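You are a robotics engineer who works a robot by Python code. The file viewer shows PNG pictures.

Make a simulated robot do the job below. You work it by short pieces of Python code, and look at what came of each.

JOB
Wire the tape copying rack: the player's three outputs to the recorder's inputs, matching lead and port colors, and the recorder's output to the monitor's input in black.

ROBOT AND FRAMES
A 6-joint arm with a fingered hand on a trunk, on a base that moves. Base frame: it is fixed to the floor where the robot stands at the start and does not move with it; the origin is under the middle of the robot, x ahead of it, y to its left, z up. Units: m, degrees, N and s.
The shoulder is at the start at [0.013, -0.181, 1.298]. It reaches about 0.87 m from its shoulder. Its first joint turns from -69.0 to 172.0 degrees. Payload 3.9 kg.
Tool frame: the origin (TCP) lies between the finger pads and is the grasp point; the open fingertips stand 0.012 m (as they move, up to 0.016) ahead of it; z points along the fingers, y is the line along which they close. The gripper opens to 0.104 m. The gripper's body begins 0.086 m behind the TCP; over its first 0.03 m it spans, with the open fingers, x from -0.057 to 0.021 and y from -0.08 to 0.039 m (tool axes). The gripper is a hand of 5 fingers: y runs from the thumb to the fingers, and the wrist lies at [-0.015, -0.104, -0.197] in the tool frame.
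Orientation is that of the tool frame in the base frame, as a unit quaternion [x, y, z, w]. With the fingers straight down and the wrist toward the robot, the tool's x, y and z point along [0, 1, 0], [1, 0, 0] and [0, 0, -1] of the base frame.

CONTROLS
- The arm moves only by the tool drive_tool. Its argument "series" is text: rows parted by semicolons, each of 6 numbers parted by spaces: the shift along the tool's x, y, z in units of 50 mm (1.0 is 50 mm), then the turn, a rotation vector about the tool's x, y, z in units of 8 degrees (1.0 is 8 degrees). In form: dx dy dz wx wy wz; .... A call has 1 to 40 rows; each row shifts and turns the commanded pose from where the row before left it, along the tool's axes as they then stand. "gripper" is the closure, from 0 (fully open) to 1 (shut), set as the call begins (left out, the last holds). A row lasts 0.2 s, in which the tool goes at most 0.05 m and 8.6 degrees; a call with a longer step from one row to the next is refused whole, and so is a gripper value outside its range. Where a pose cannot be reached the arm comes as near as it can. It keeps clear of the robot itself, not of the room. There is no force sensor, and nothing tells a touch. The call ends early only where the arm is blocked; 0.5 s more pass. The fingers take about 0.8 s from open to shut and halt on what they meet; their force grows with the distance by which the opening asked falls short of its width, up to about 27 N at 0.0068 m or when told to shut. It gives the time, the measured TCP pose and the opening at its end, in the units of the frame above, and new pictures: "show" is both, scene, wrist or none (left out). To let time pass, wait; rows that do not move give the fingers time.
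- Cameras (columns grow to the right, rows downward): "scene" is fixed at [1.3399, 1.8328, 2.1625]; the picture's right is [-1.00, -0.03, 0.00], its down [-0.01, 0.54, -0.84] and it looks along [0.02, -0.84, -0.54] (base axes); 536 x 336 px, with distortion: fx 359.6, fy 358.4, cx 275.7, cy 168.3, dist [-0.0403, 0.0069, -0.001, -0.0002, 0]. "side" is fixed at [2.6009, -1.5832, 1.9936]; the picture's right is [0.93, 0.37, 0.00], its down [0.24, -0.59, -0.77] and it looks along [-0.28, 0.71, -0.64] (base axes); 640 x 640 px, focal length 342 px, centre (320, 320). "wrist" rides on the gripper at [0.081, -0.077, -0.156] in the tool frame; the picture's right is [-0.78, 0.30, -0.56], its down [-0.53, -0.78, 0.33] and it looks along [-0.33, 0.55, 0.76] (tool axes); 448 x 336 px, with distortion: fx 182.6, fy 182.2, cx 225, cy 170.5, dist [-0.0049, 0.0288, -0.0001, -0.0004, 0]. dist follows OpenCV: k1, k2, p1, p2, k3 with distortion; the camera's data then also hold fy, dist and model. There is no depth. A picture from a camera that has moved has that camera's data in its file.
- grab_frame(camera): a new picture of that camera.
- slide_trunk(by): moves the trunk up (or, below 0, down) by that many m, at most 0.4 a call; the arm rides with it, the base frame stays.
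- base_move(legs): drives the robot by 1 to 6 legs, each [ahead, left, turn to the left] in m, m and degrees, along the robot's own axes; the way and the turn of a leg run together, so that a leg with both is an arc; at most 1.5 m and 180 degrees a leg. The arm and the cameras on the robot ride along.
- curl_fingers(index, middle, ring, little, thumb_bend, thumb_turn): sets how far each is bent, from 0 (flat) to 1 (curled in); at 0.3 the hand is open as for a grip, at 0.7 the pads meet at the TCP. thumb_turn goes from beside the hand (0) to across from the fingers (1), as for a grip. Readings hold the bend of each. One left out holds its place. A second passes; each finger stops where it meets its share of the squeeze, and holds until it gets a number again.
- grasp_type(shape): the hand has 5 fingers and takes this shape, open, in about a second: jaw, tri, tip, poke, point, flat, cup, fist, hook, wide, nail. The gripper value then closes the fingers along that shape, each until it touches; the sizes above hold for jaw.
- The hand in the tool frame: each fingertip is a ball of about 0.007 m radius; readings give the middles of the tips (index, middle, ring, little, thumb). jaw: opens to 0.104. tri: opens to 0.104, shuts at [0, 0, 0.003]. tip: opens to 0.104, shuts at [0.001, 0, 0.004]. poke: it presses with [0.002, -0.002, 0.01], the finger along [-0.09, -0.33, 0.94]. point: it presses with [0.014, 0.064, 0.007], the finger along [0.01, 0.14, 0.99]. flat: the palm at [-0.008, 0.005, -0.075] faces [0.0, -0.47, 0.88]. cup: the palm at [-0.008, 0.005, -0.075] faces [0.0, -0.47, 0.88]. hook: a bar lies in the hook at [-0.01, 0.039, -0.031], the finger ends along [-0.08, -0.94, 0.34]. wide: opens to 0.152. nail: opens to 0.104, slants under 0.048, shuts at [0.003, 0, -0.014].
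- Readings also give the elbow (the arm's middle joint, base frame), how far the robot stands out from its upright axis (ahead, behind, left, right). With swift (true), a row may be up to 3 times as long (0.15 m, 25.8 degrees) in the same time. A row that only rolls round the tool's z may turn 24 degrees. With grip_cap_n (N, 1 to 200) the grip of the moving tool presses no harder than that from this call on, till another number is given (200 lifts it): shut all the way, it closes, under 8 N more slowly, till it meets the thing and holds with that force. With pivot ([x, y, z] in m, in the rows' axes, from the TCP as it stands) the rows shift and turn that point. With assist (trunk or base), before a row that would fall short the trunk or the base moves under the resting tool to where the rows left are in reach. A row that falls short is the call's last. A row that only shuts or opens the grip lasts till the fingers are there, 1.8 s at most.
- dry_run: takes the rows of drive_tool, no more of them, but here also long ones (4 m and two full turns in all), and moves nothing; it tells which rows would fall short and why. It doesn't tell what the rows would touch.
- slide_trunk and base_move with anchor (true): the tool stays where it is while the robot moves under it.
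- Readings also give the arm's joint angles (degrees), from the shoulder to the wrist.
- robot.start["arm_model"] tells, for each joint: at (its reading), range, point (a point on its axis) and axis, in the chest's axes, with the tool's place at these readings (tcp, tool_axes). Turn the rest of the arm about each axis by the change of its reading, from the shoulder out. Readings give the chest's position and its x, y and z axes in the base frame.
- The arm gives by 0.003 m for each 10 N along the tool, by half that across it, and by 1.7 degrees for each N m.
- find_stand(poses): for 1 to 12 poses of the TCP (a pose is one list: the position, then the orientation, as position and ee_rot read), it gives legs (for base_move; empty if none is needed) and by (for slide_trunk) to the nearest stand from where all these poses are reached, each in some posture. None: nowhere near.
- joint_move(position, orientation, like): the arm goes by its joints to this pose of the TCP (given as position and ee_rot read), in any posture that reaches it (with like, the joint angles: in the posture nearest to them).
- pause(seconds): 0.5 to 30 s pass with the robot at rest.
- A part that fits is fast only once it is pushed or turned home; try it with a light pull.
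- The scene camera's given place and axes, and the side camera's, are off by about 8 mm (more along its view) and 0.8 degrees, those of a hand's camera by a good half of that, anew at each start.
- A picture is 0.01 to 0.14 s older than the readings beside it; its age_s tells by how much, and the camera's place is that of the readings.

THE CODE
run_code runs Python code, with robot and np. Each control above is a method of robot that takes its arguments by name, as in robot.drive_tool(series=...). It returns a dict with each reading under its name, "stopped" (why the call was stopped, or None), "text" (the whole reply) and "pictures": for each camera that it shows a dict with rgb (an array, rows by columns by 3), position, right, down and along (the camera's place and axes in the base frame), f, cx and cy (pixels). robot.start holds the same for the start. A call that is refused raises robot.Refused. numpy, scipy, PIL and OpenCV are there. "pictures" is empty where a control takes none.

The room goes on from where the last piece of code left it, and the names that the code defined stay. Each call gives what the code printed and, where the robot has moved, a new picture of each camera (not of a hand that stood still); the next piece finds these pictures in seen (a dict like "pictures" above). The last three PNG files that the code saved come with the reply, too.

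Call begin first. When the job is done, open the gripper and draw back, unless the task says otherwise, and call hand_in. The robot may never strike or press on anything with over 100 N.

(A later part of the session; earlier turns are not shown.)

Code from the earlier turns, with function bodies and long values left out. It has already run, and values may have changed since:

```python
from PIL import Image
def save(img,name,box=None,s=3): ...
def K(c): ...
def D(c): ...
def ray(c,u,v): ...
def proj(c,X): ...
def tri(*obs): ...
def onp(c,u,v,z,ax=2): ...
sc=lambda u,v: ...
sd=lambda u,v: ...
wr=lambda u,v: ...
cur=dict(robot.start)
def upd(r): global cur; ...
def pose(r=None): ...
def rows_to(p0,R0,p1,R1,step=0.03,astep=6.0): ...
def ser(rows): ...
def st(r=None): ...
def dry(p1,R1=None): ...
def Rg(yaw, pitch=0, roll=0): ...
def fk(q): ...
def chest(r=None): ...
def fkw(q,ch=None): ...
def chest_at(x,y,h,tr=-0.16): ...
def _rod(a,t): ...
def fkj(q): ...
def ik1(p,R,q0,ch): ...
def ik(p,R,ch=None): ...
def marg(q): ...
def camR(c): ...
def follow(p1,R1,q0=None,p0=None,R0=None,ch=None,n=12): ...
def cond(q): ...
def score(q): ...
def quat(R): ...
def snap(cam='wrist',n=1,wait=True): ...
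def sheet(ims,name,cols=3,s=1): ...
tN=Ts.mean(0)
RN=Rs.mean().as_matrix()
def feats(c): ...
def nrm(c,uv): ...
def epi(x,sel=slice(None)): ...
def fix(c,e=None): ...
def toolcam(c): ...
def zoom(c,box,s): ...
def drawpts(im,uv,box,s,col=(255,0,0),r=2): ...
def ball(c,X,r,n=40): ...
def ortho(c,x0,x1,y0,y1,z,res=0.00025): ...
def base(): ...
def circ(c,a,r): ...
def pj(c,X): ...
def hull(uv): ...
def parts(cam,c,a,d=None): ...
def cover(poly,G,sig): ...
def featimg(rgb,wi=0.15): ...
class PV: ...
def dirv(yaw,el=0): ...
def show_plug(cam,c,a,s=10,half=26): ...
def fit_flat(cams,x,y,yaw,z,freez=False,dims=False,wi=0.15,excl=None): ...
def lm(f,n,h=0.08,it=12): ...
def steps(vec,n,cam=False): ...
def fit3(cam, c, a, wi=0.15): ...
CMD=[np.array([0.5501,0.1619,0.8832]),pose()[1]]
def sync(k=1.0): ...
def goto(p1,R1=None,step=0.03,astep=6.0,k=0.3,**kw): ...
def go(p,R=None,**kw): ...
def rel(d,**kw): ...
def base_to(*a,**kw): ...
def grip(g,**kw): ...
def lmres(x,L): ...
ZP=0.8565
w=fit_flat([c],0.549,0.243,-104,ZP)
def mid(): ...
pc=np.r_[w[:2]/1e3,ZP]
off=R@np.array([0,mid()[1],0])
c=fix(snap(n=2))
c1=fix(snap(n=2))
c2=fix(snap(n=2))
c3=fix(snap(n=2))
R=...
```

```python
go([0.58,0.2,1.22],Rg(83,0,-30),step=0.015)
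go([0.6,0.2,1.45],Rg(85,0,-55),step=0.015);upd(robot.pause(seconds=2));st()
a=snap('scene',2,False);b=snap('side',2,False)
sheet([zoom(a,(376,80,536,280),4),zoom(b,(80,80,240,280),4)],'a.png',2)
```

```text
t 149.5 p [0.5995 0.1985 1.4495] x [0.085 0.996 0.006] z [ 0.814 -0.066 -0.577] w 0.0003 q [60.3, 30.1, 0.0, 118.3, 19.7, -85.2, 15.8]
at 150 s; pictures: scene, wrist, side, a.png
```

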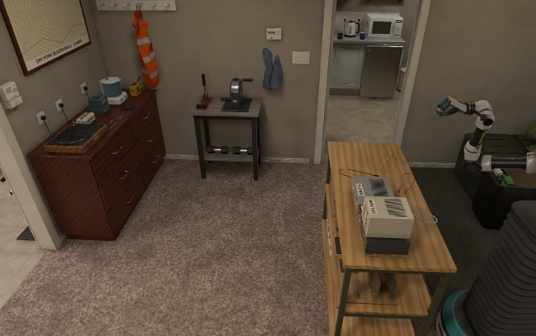

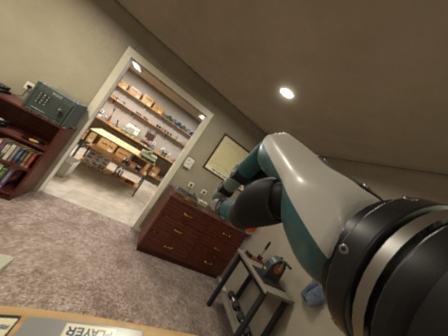

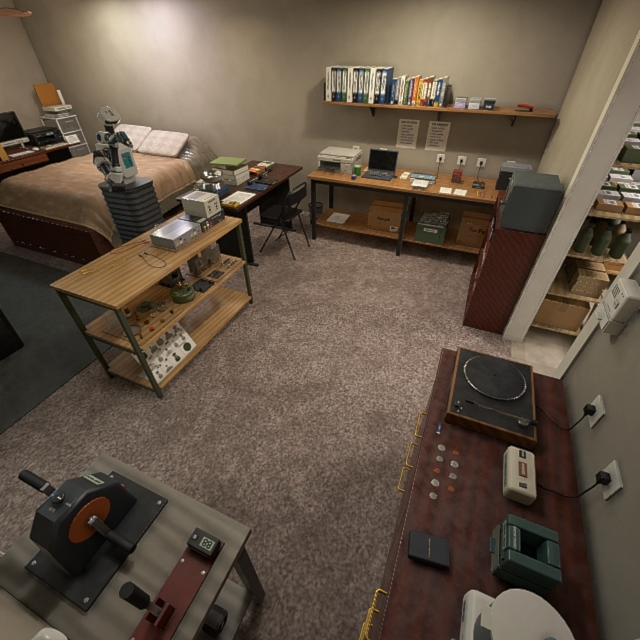

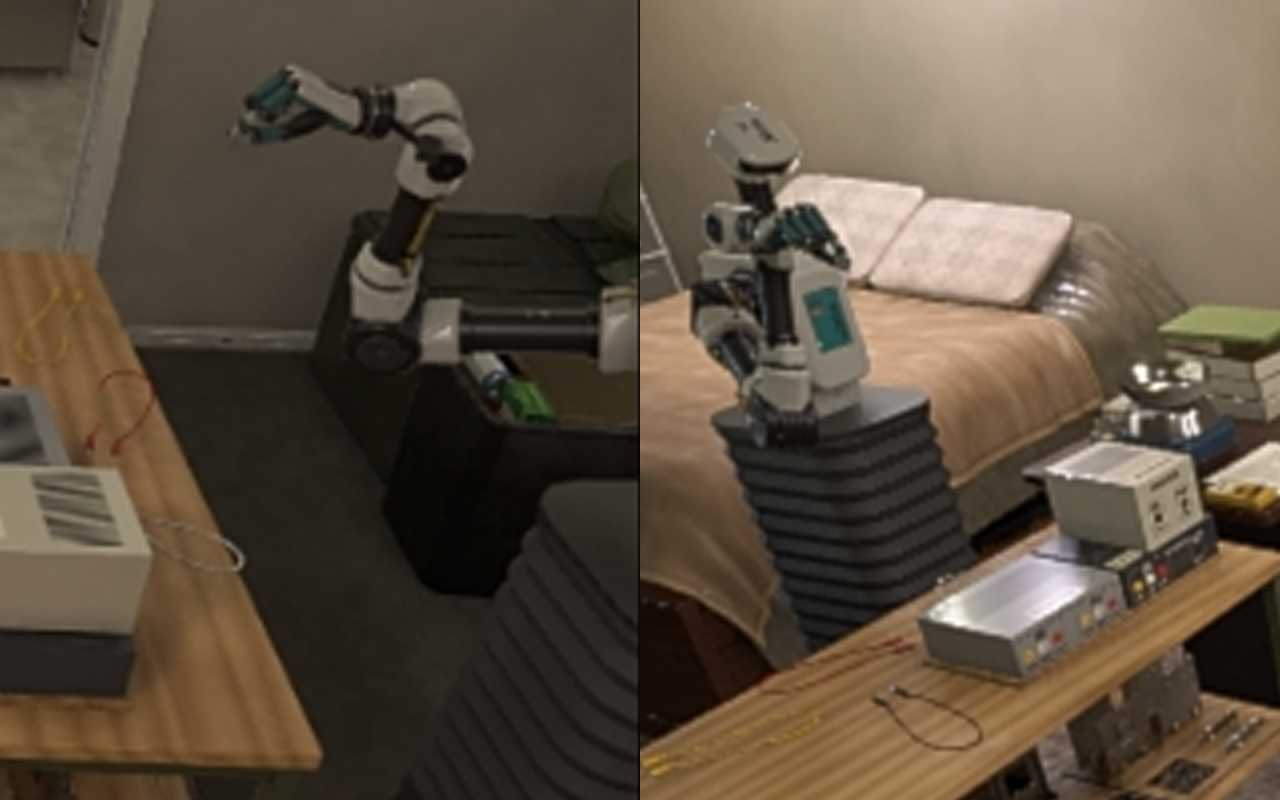

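```python
grip(0.76)
go([0.56,0.18,1.2],Rg(85,0,-25));go([0.53,0.17,1.02],Rg(85,10,0))
c=fix(snap(n=2));V=[c]
Image.fromarray(ortho(c,0.42,0.75,0.1,0.5,0.856,0.0005)).save('a.png')
```

```text
Traceback (most recent call last):
  File "code26", line 3, in <module>
    go([0.56,0.18,1.2],Rg(85,0,-25));go([0.53,0.17,1.02],Rg(85,10,0))
    ~~^^^^^^^^^^^^^^^^^^^^^^^^^^^^^^
  File "code20", line 22, in go
    if cond(q)<0.035: raise Exception('near singular %s'%q.round())
                      ^^^^^^^^^^^^^^^^^^^^^^^^^^^^^^^^^^^^^^^^^^^^^
Exception: near singular [ 23.  56.   0. 128.  37. -79.  37.]
at 151 s; pictures: scene, wrist, side
```

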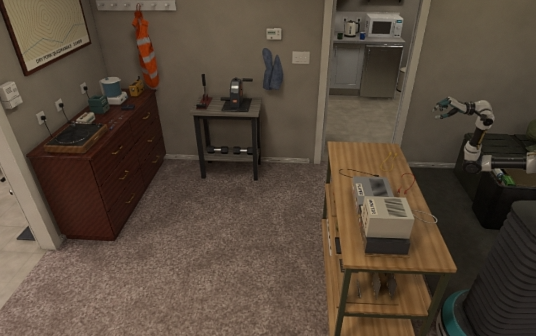

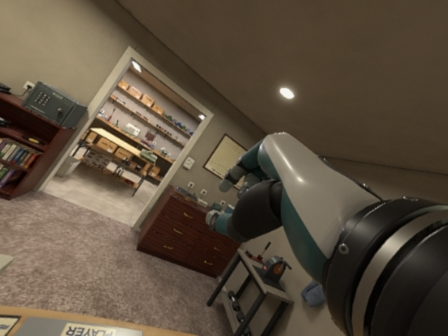

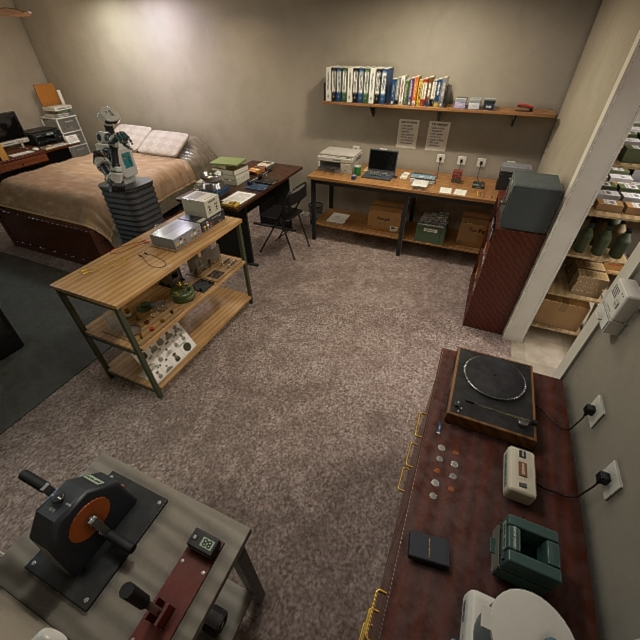

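```python
go([0.59,0.23,1.2],Rg(85,0,-25));go([0.54,0.19,1.02],Rg(85,10,0))
c=fix(snap(n=2));V=[c]
Image.fromarray(ortho(c,0.42,0.75,0.1,0.5,0.856,0.0005)).save('a.png')
```

```text
at 156 s; pictures: scene, wrist, side, a.png
```

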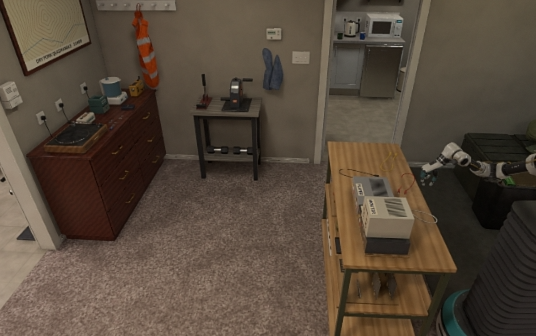

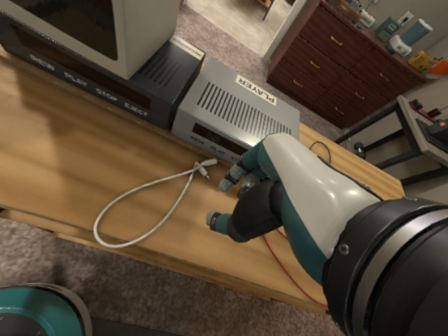

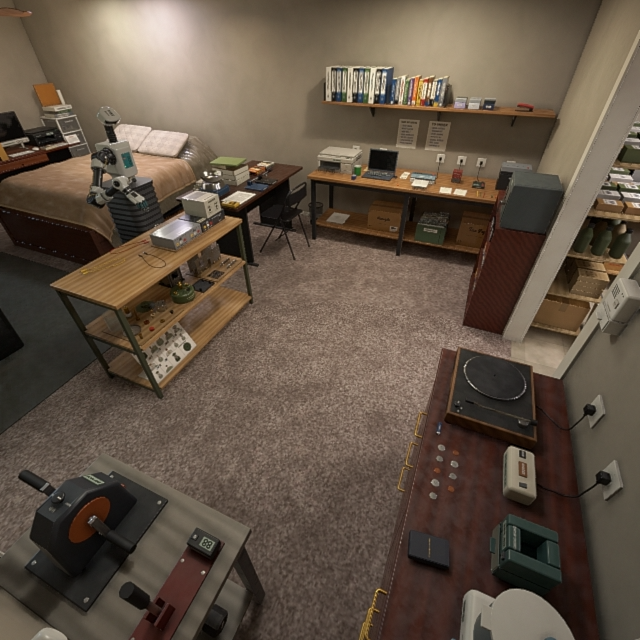

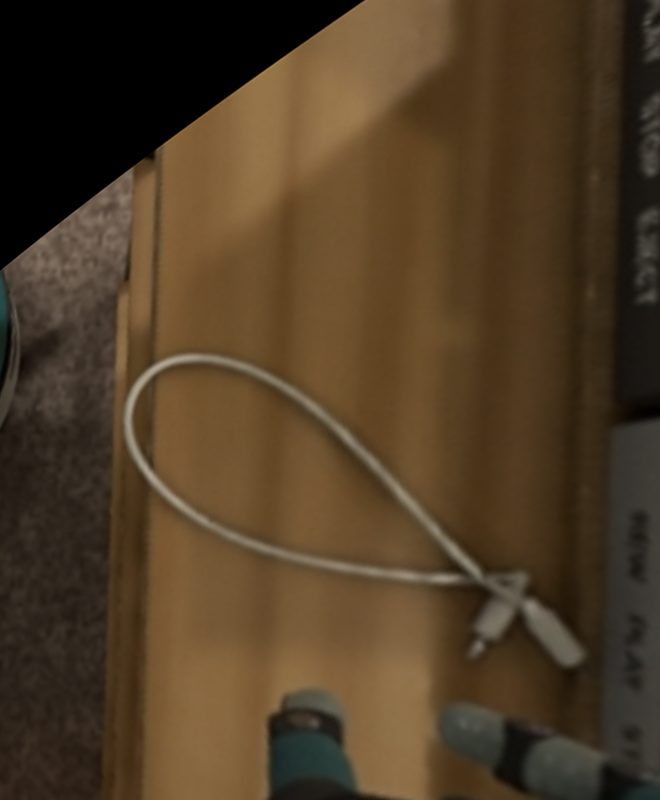

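```python
base_to(0.07,0.33)
go([0.575,0.0,0.91],Rg(67,30));c=fix(snap(n=2));w=fit_flat([c],0.5915,0.043,67,ZP);print(w[:3]);w1=fit_flat([c],0.629,0.03,67,ZP);print(w1[:3])
def grasp_pose(w,pitch,back=0.0,zc=0.857,roll=0,rev=False,tipz=0.0036):
    R=Rg(w[2]+(180 if rev else 0),pitch,roll);a=dirv(w[2])
    tgt=np.r_[w[:2]/1e3,zc]-a*back
    return tgt-R@np.array([0.0003,-0.001,tipz]),R
def track(c,ref,box=(196,180,232,212)):
    pass
p,R=grasp_pose(w,35);go(p+[0,0,0.02],R);go(p,R,step=0.005,k=0);st()
c0=fix(snap(n=2))
grip(1.0,grip_cap_n=12);T=[fix(snap(n=1))];print(cur['time'],cur['gripper_width'])
rel([0,0,0.01])
for i in range(7):
    upd(robot.pause(seconds=2.5));T.append(fix(snap(n=1,wait=False)));print(cur['time'],cur['gripper_width'],cur['fingertips'][0],cur['fingertips'][4],cur['bend'])
sheet([zoom(c,(180,170,240,225),6) for c in [c0]+T],'a.png',3)
```

```text
base [0.0641, 0.3321, 1.0] tcp [0.5433, 0.005, 1.0227]
[590.2326  45.0066  68.17  ]
[626.9231  31.6222  66.6458]
t 163.9 p [0.589  0.0418 0.8628] x [0.295 0.759 0.58 ] z [ 0.217  0.538 -0.815] w 0.0232 q [1.7, 30.1, 0.0, 100.7, 41.0, -50.1, 37.5]
166.5 0.0057
170.1 0.0 [0.0032, -0.0039, 0.0013] [-0.0071, 0.0043, -0.0007] [0.73, 1.0, 1.0, 1.0, 0.71, 1.0]
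172.8 0.0 [0.0032, -0.0039, 0.0013] [-0.0071, 0.0043, -0.0007] [0.73, 1.0, 1.0, 1.0, 0.71, 1.0]
175.3 0.0 [0.0032, -0.0039, 0.0013] [-0.0071, 0.0043, -0.0007] [0.73, 1.0, 1.0, 1.0, 0.71, 1.0]
177.8 0.0 [0.0032, -0.0039, 0.0013] [-0.0071, 0.0043, -0.0007] [0.73, 1.0, 1.0, 1.0, 0.71, 1.0]
180.3 0.0 [0.0032, -0.0039, 0.0013] [-0.0071, 0.0043, -0.0007] [0.73, 1.0, 1.0, 1.0, 0.71, 1.0]
182.8 0.0 [0.0032, -0.0039, 0.0013] [-0.0071, 0.0043, -0.0007] [0.73, 1.0, 1.0, 1.0, 0.71, 1.0]
185.3 0.0 [0.0032, -0.0039, 0.0013] [-0.0071, 0.0043, -0.0007] [0.73, 1.0, 1.0, 1.0, 0.71, 1.0]
at 185 s; pictures: scene, wrist, side, a.png
```

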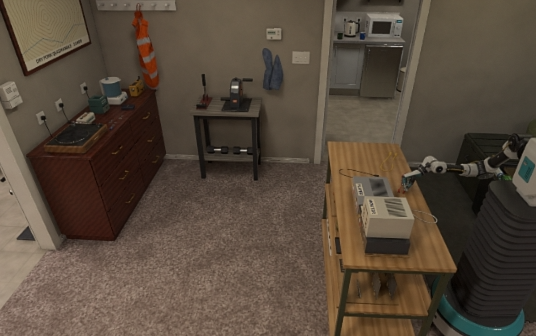

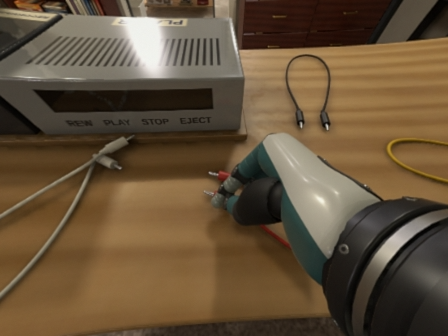

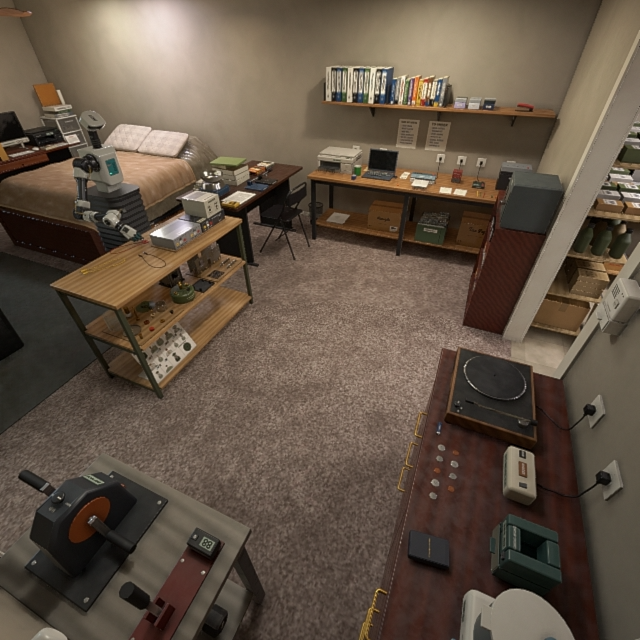

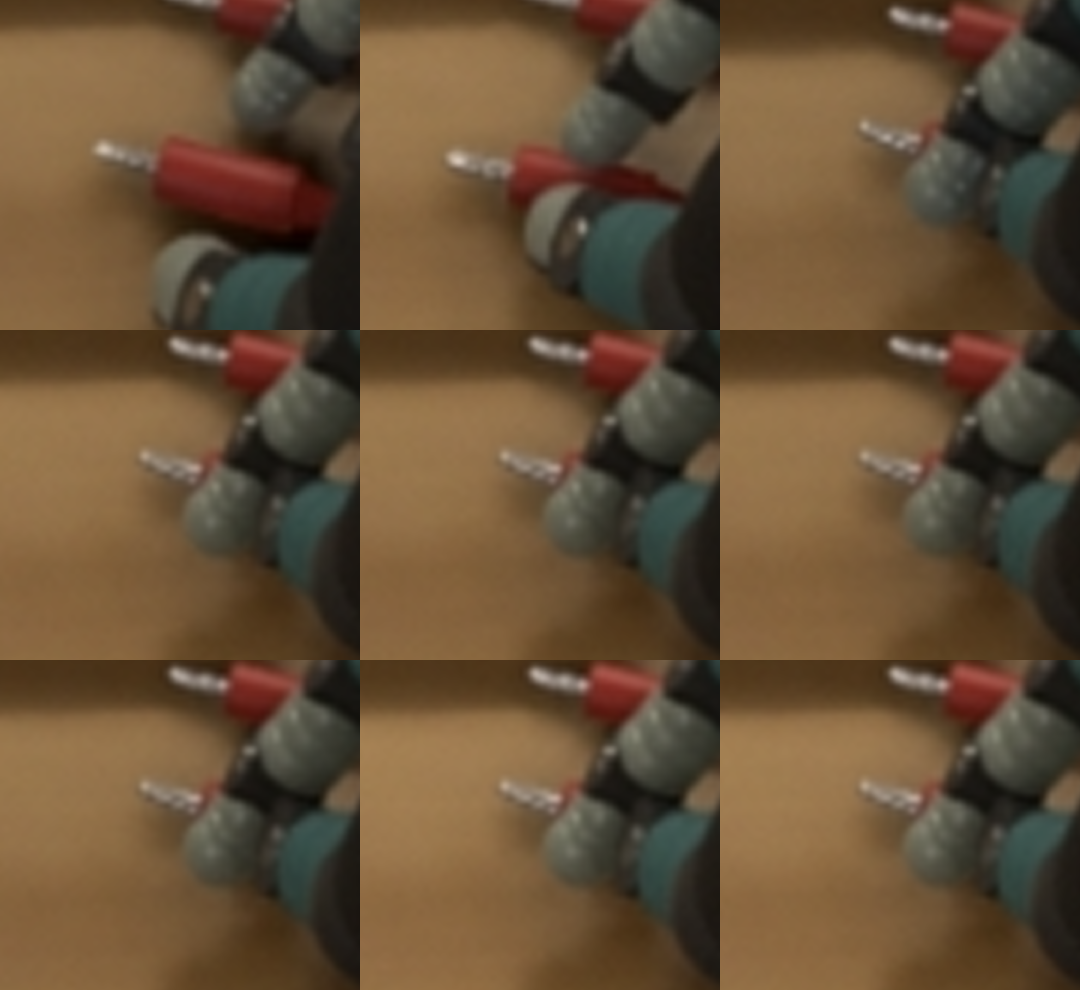

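```python
rel([0,0,0.03]);grip(0.76,grip_cap_n=5)
go(CMD[0]+[-0.01,-0.03,0.02],Rg(67,10))
upd(robot.grasp_type(shape='nail'));grip(0.77);print(cur['fingertips'],cur['gripper_width'])
c=fix(snap(n=2));w=fit_flat([c],0.5915,0.043,67,ZP);print(w[:3]);im0=show_plug(c,np.r_[w[:2]/1e3,ZP],dirv(w[2]),6,30)
NT=np.array([0.0022,-0.0005,-0.0148])
def grasp_pose(w,pitch,back=0.0,zc=0.857,roll=0,rev=False,tip=NT):
    R=Rg(w[2]+(180 if rev else 0),pitch,roll);a=dirv(w[2])
    tgt=np.r_[w[:2]/1e3,zc]-a*back
    return tgt-R@tip,R
p,R=grasp_pose(w,0,zc=0.8605);go(p+[0,0,0.02],R);go(p,R,step=0.005,k=0)
for i in range(5):
    c=snap(n=1);print(round((CMD[0]+R@NT)[2],4),round((pose()[0]+R@NT)[2],4),round((c['position']-R@tN+R@NT)[2],4),cur['fingertips'][0],cur['fingertips'][4])
    if i<4: rel([0,0,-0.001])
c0=fix(snap(n=2));sheet([im0,zoom(c0,(190,170,250,230),6)],'a.png',2,1.5)
```

```text
[[0.0014, 0.0191, -0.0145], [-0.0088, -0.0041, -0.0472], [-0.0252, -0.0067, -0.0562], [-0.0367, -0.008, -0.0628], [0.002, -0.0198, -0.0147]] 0.0239
[598.5782  39.4881  64.2497]
0.8605 0.8666 0.8661 [0.002, 0.0183, -0.0144] [0.0017, -0.0199, -0.0157]
!! pose error [-0.0003  0.0001  0.007 ] chest axes: [[0.9994, 0.016, -0.0312], [-0.0167, 0.9996, -0.0238], [0.0308, 0.0243, 0.9992]]
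0.8595 0.8664 0.8644 [0.0019, 0.0191, -0.0141] [0.0017, -0.0199, -0.0157]
!! pose error [0.0002 0.     0.0078] chest axes: [[0.9994, 0.0161, -0.031], [-0.0168, 0.9996, -0.0239], [0.0306, 0.0244, 0.9992]]
0.8585 0.8665 0.8643 [0.0019, 0.0191, -0.0141] [0.0017, -0.0199, -0.0157]
!! pose error [ 0.0014 -0.002   0.0093] chest axes: [[0.9994, 0.0161, -0.0309], [-0.0168, 0.9996, -0.0241], [0.0305, 0.0246, 0.9992]]
0.8575 0.8668 0.8649 [0.0019, 0.0191, -0.0141] [0.0017, -0.0199, -0.0157]
!! pose error [ 0.0014 -0.002   0.0103] chest axes: [[0.9994, 0.0161, -0.0307], [-0.0168, 0.9996, -0.0242], [0.0303, 0.0247, 0.9992]]
0.8565 0.8667 0.8649 [0.0019, 0.0191, -0.0141] [0.0017, -0.0199, -0.0157]
at 203 s; pictures: scene, wrist, side, a.png
```

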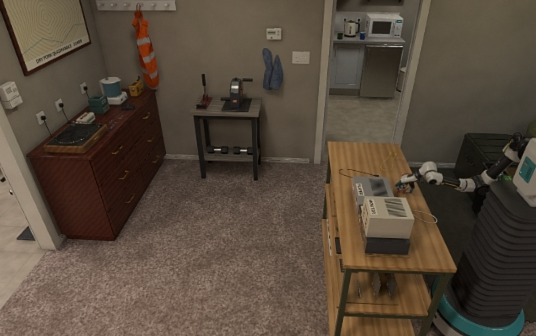

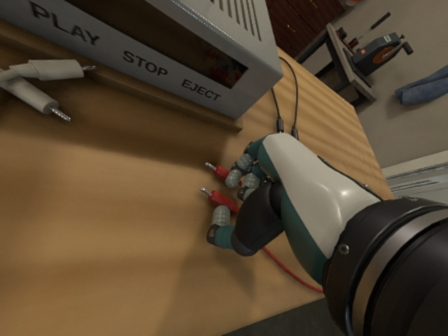

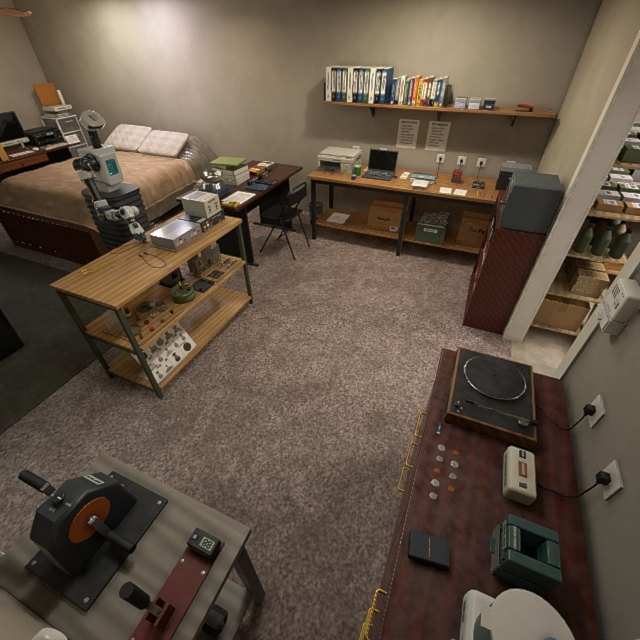

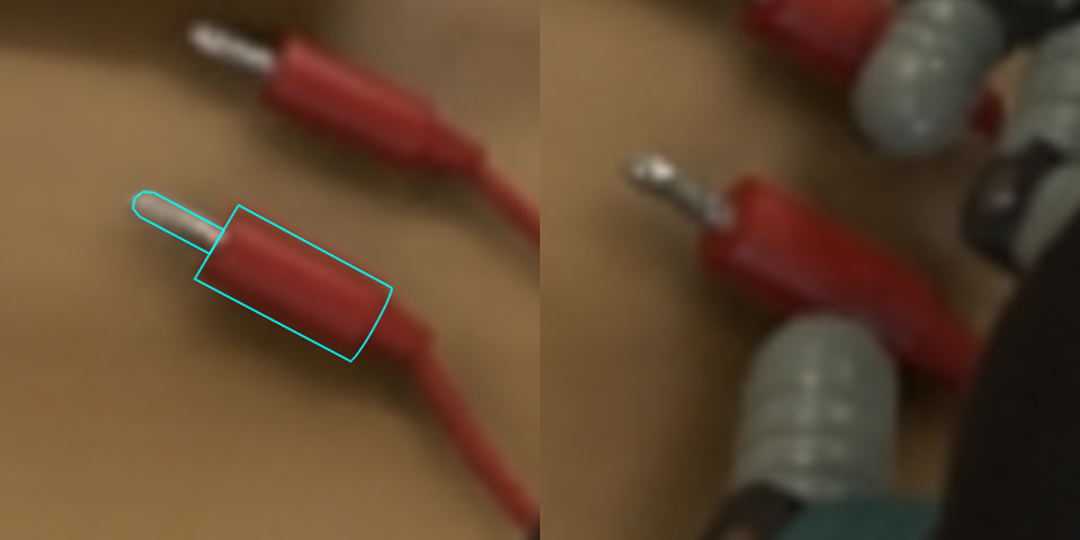

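```python
rel([0,0,0.03]);st()
def meas(c=None):
    p,R=pose()
    c=c or robot.grab_frame(camera='wrist')['pictures']['wrist']
    Rt=camR(c)@RN.T
    return (p+c['position']-Rt@tN)/2,Rt
def descend(p,R,tol=0.002,last=0.006,dz=0.0015):
    go(p+[0,0,last],R,step=0.006,k=0)
    while CMD[0][2]>p[2]+1e-5:
        e=meas()[0][2]-CMD[0][2]
        if e>tol: print('contact, err',round(e,4),'above goal',round(CMD[0][2]+e-p[2],4));return e
        rel([0,0,-min(dz,CMD[0][2]-p[2])])
    e=meas()[0][2]-CMD[0][2];print('down, err',round(e,4));return e
go(CMD[0]+[-0.01,-0.03,0.02],Rg(67,10))
c=fix(snap(n=2));w=fit_flat([c],0.598,0.04,65,ZP);w1=fit_flat([c],0.627,0.031,67,ZP);print(w[:3],w1[:3])
Image.fromarray(ortho(c,0.56,0.68,-0.02,0.08,0.856,0.0002)).save('a.png')
```

```text
t 204.4 p [0.5966 0.0364 0.8738] x [0.434 0.901 0.002] z [ 0.002  0.001 -1.   ] w 0.0248 q [14.9, 9.2, 0.0, 97.7, -6.2, -77.3, 27.3]
[598.356   39.979   64.9498] [629.5602  31.4844  67.1173]
at 206 s; pictures: scene, wrist, side, a.png
```

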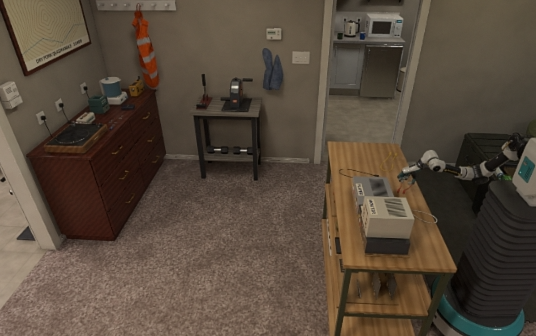

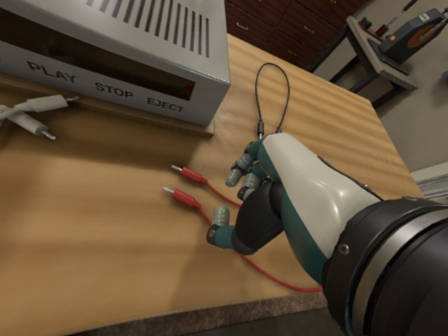

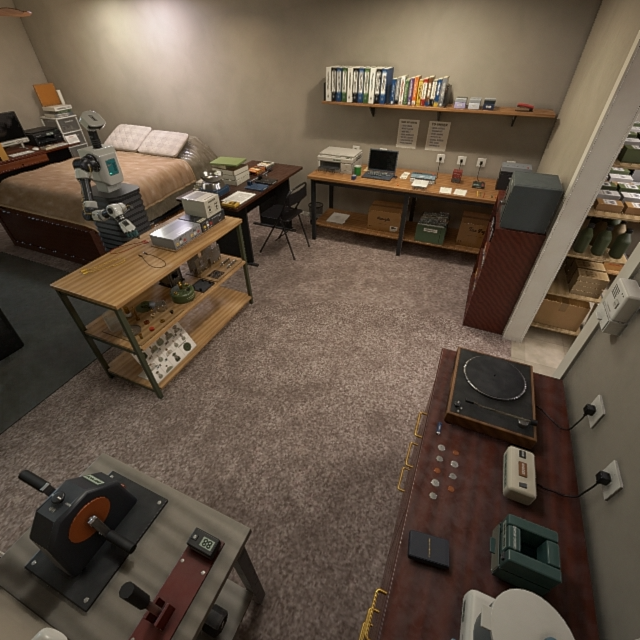

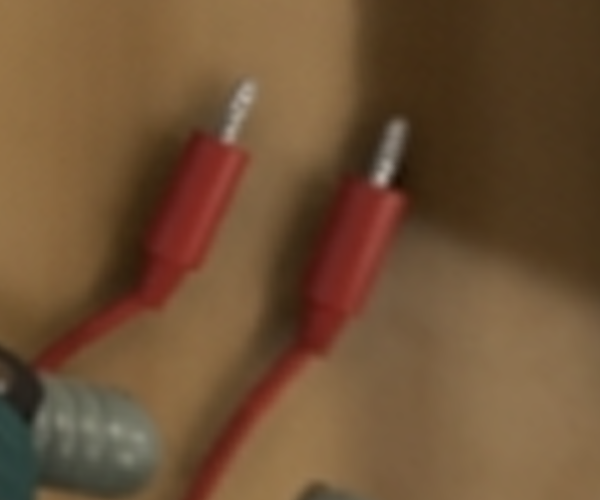

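```python
upd(robot.grasp_type(shape='tip'));grip(0.72);t=np.array(cur['fingertips']);print(t[0],t[4])
R=Rg(66,0);gap=np.r_[(w[:2]+w1[:2])/2e3,0.8595]-dirv(66)*0.002
p=gap-R@t[0];go(p+[0,0,0.02],R);descend(p,R)
rel(-R[:,1]*0.024,step=0.004);rel(R[:,1]*0.003);rel([0,0,0.025])
go(CMD[0]+[-0.01,-0.03,0.02],Rg(67,10))
upd(robot.grasp_type(shape='nail'));grip(0.77)
c=fix(snap(n=2));w=fit_flat([c],0.580,0.047,68,ZP);print(w[:3])
sheet([ortho(c,0.54,0.66,-0.02,0.08,0.856,0.0002)[:500,:600],show_plug(c,np.r_[w[:2]/1e3,ZP],dirv(w[2]),10,30)[:500,:600]],'a.png',2)
```

```text
[0.0004 0.0212 0.0041] [-0.0004 -0.0233  0.0031]
down, err -0.0007
[581.0442  48.8723  74.2243]
at 222 s; pictures: scene, wrist, side, a.png
```

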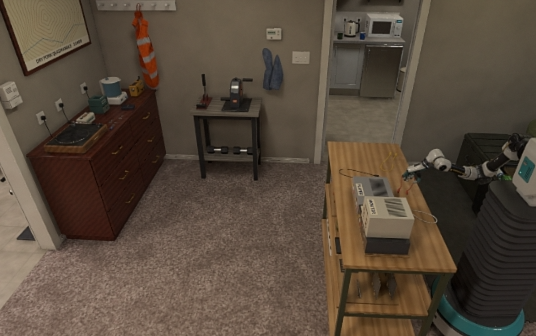

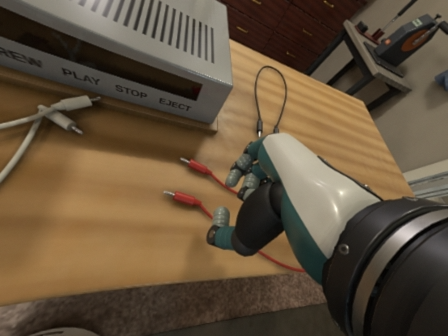

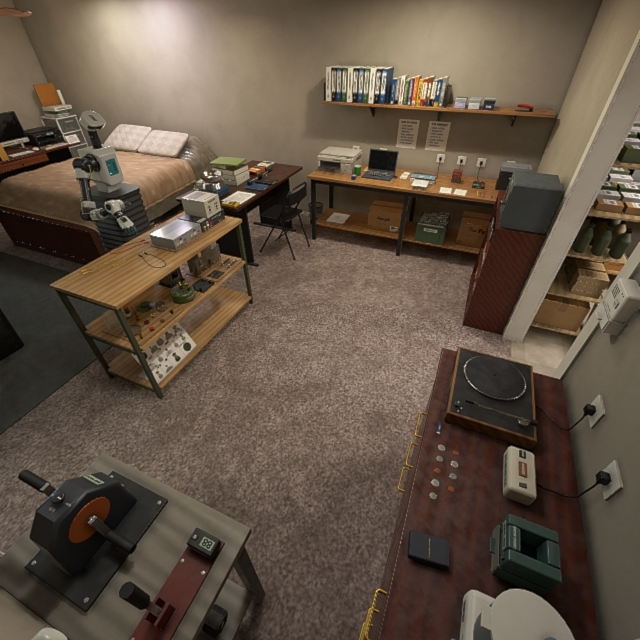

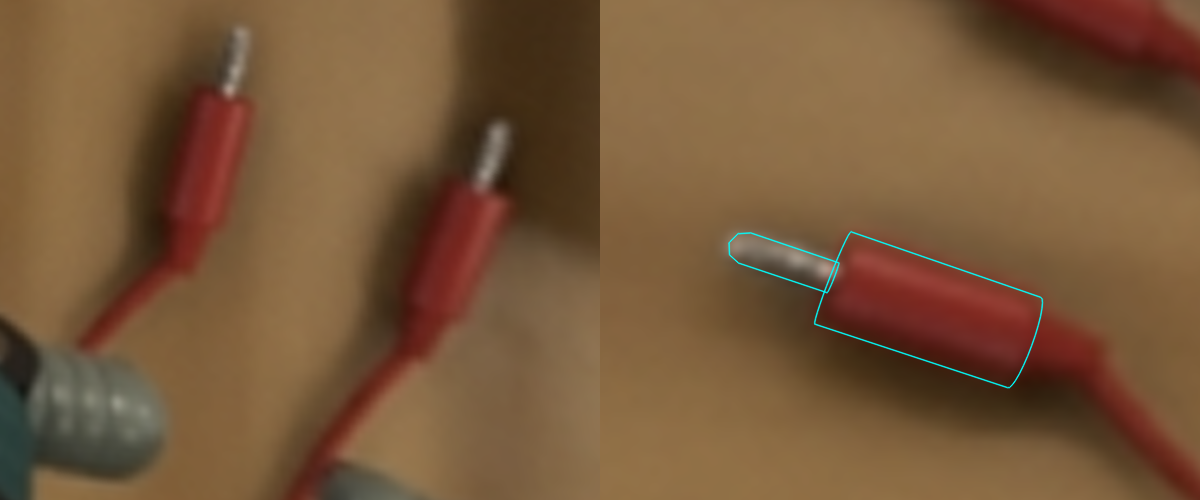

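```python
p,R=grasp_pose(w,0,zc=0.8555);go(p+[0,0,0.02],R);descend(p,R,last=0.008,tol=0.0015);print('tip z',(meas()[0]+R@NT)[2])
c0=fix(snap(n=2))
def holdtest(cap,n=6,dt=3.0,lift=0.01):
    grip(1.0,grip_cap_n=cap);T=[fix(snap(n=1))];print(cur['time'],cur['gripper_width'],cur['fingertips'][0],cur['fingertips'][4])
    rel([0,0,lift])
    for i in range(n):
        T.append(fix(snap(n=1,wait=False)));print(cur['time'],cur['gripper_width'],end='; ')
        if cur['gripper_width']<0.003:break
        upd(robot.pause(seconds=dt))
    print(cur['fingertips'][0],cur['fingertips'][4],cur['bend'])
    return T
T=holdtest(5,7)
sheet([zoom(c,(185,170,245,225),6) for c in [c0]+T],'a.png',3)
```

```text
down, err 0.0016
tip z 0.8571470756086816
228.9 0.0099 [0.0037, 0.0103, -0.0144] [0.002, -0.0124, -0.0157]
229.9 0.0074; 232.9 0.0075; 235.9 0.0067; 238.9 0.0067; 241.9 0.0067; 244.9 0.0062; 247.9 0.007; [0.0045, 0.0094, -0.0139] [0.0022, -0.0132, -0.0131] [0.75, 1.0, 1.0, 1.0, 0.5, 1.0]
at 251 s; pictures: scene, wrist, side, a.png
```

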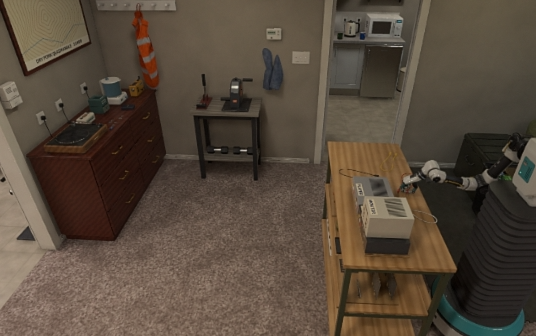

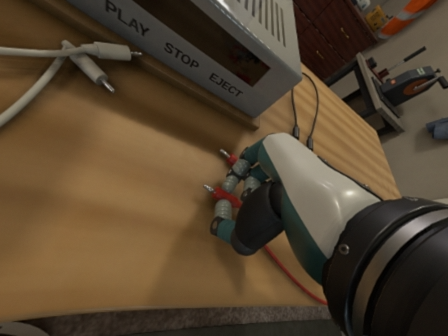

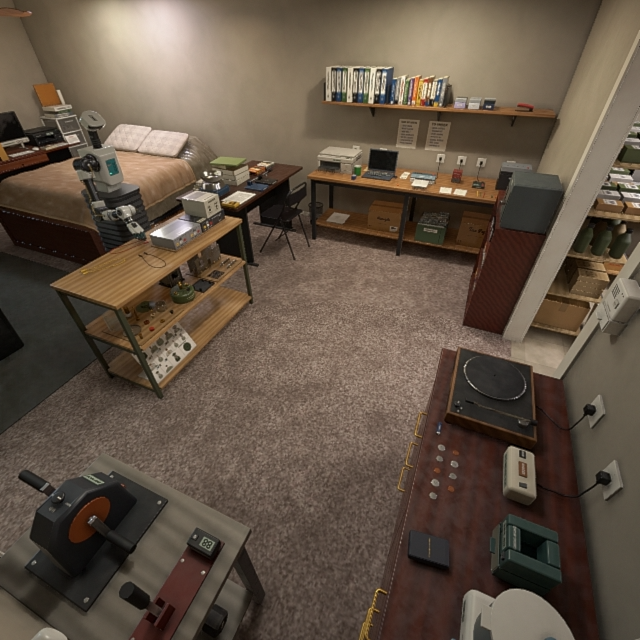

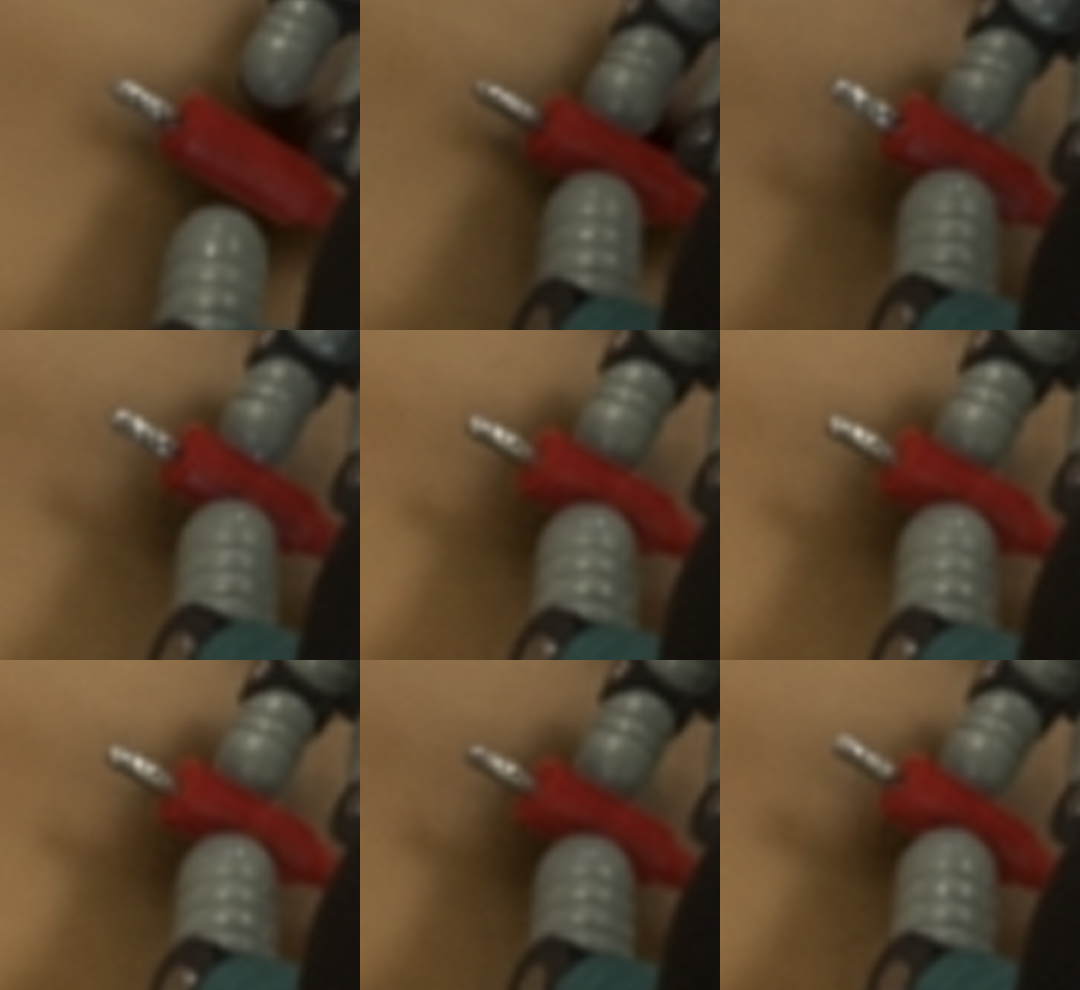

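```python
T2=[]
for cap in (5,5,8,8,12,12,18,18,18):
    if cap!=5: grip(1.0,grip_cap_n=cap)
    upd(robot.pause(seconds=12));T2.append(fix(snap(n=2,wait=False)));print(cap,cur['time'],cur['gripper_width'],cur['fingertips'][0],cur['fingertips'][4])
    if cur['gripper_width']<0.002:break
sheet([zoom(c,(185,170,245,225),6) for c in T2],'a.png',3)
```

```text
5 262.9 0.0069 [0.0045, 0.0094, -0.0139] [0.0028, -0.013, -0.0152]
5 274.9 0.0062 [0.0045, 0.0094, -0.0139] [0.0028, -0.013, -0.0152]
8 287.5 0.0063 [0.0045, 0.0094, -0.0139] [0.0016, -0.0128, -0.0151]
8 299.8 0.0063 [0.0045, 0.0094, -0.0139] [0.0016, -0.0128, -0.0151]
12 312.2 0.0061 [0.0045, 0.0094, -0.0139] [0.0033, -0.012, -0.0148]
12 324.5 0.0061 [0.0045, 0.0094, -0.0139] [0.0033, -0.012, -0.0148]
18 337.1 0.0047 [0.0041, 0.0081, -0.0141] [0.002, -0.0125, -0.0141]
18 349.3 0.0052 [0.0041, 0.0081, -0.0141] [0.0041, -0.0127, -0.015]
18 361.6 0.0042 [0.0041, 0.0081, -0.0141] [0.0025, -0.0115, -0.0149]
at 362 s; pictures: scene, wrist, side, a.png
```

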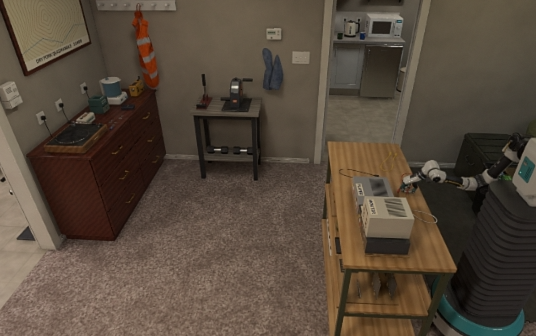

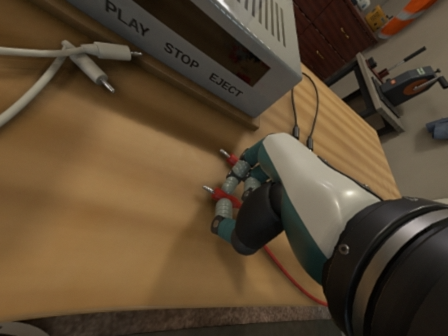

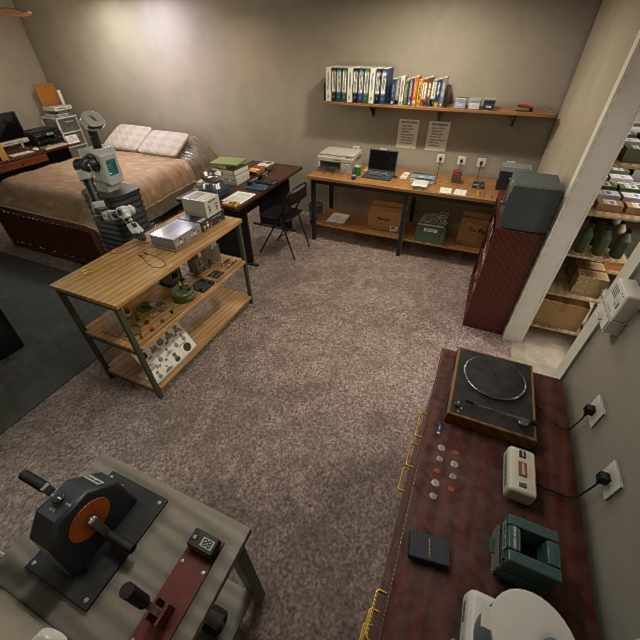

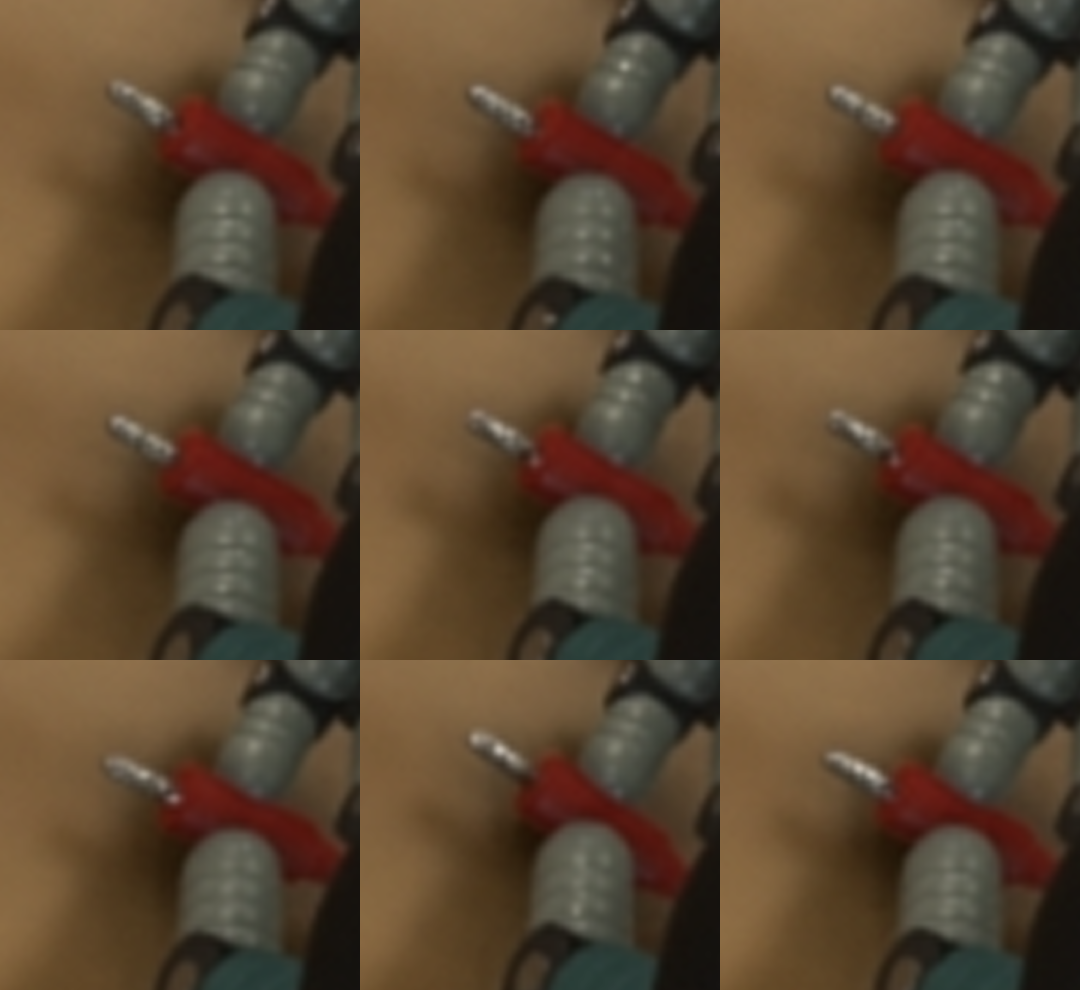

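```python
grip(1.0,grip_cap_n=6);rel([0,0,-0.008]);grip(0.77);rel([0,0,0.025])
go(CMD[0]+[-0.005,-0.02,0.015],Rg(72,30))
c=fix(snap(n=2));w=fit_flat([c],0.581,0.049,74,ZP);print(w[:3]);im0=show_plug(c,np.r_[w[:2]/1e3,ZP],dirv(w[2]),6,30)[:330]
p,R=grasp_pose(w,30,zc=0.8555,back=0.002);go(p+[0,0,0.02],R);descend(p,R,last=0.008,tol=0.002);print('tip z',(meas()[0]+R@NT)[2])
c0=fix(snap(n=2))
T=holdtest(5,6,5.0)
sheet([im0]+[zoom(c,(185,170,245,225),6) for c in [c0]+T],'a.png',3)
```

```text
[579.9556  47.1336  73.3811]
contact, err 0.003 above goal 0.0035
tip z 0.8590076294858771
375.3 0.0079 [0.0041, 0.0089, -0.0146] [0.0029, -0.0132, -0.0156]
376.4 0.0065; 381.4 0.0065; 386.4 0.0065; 391.4 0.0065; 396.4 0.0065; 401.4 0.0065; [0.0029, 0.0088, -0.0127] [0.0026, -0.0131, -0.0149] [0.75, 0.98, 0.99, 1.0, 0.5, 1.0]
at 406 s; pictures: scene, wrist, side, a.png
```

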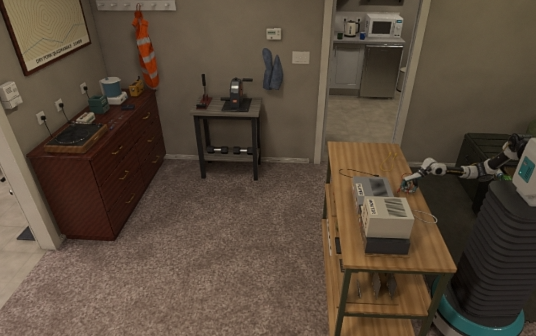

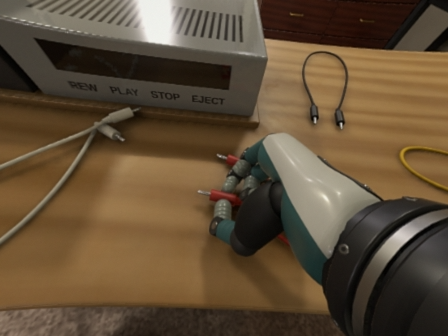

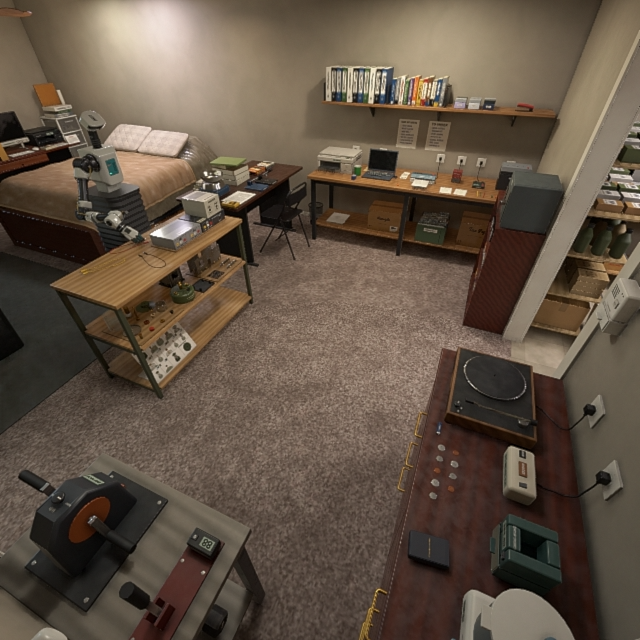

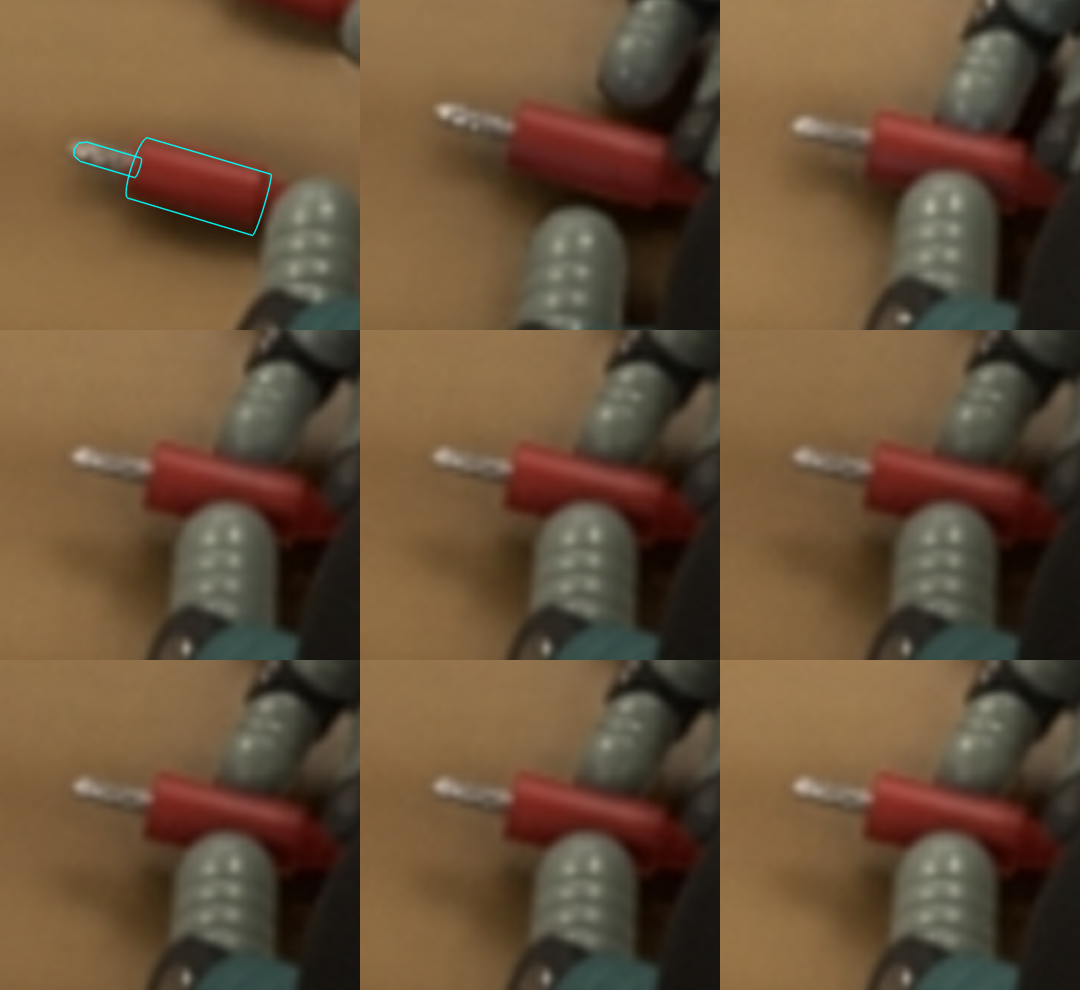

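```python
T3=[];Rg0=CMD[1].copy();p0=CMD[0].copy();yaw0=w[2]
def rec(tag): 
    T3.append(fix(snap(n=2)));print(tag,cur['time'],cur['gripper_width'])
    if cur['gripper_width']<0.002: raise Exception('lost')
go(p0+[0,-0.02,0.05],Rg0,step=0.008);rec('5cm')
go(p0+[0,-0.04,0.12],Rg0,step=0.008);rec('12cm')
upd(robot.pause(seconds=15));rec('wait')
go(p0+[0,-0.04,0.10],Rg(yaw0,30,-20),step=0.008,astep=3);rec('roll-20')
go(p0+[0,-0.04,0.08],Rg(yaw0,30,10),step=0.008,astep=3);rec('roll+10')
go(p0+[0,-0.01,0.01],Rg0,step=0.008,astep=3);rec('back')
for cap in (9,14,14):
    grip(1.0,grip_cap_n=cap);upd(robot.pause(seconds=8));rec(cap)
sheet([zoom(c,(185,170,245,225),6) for c in T3],'a.png',3)
```

```text
5cm 408.7 0.0065
12cm 412.6 0.0064
wait 428.1 0.0064
roll-20 430.6 0.0064
roll+10 433.8 0.0064
back 436.7 0.0064
9 446.7 0.0048
14 455.9 0.0052
14 464.7 0.0053
at 465 s; pictures: scene, wrist, side, a.png
```

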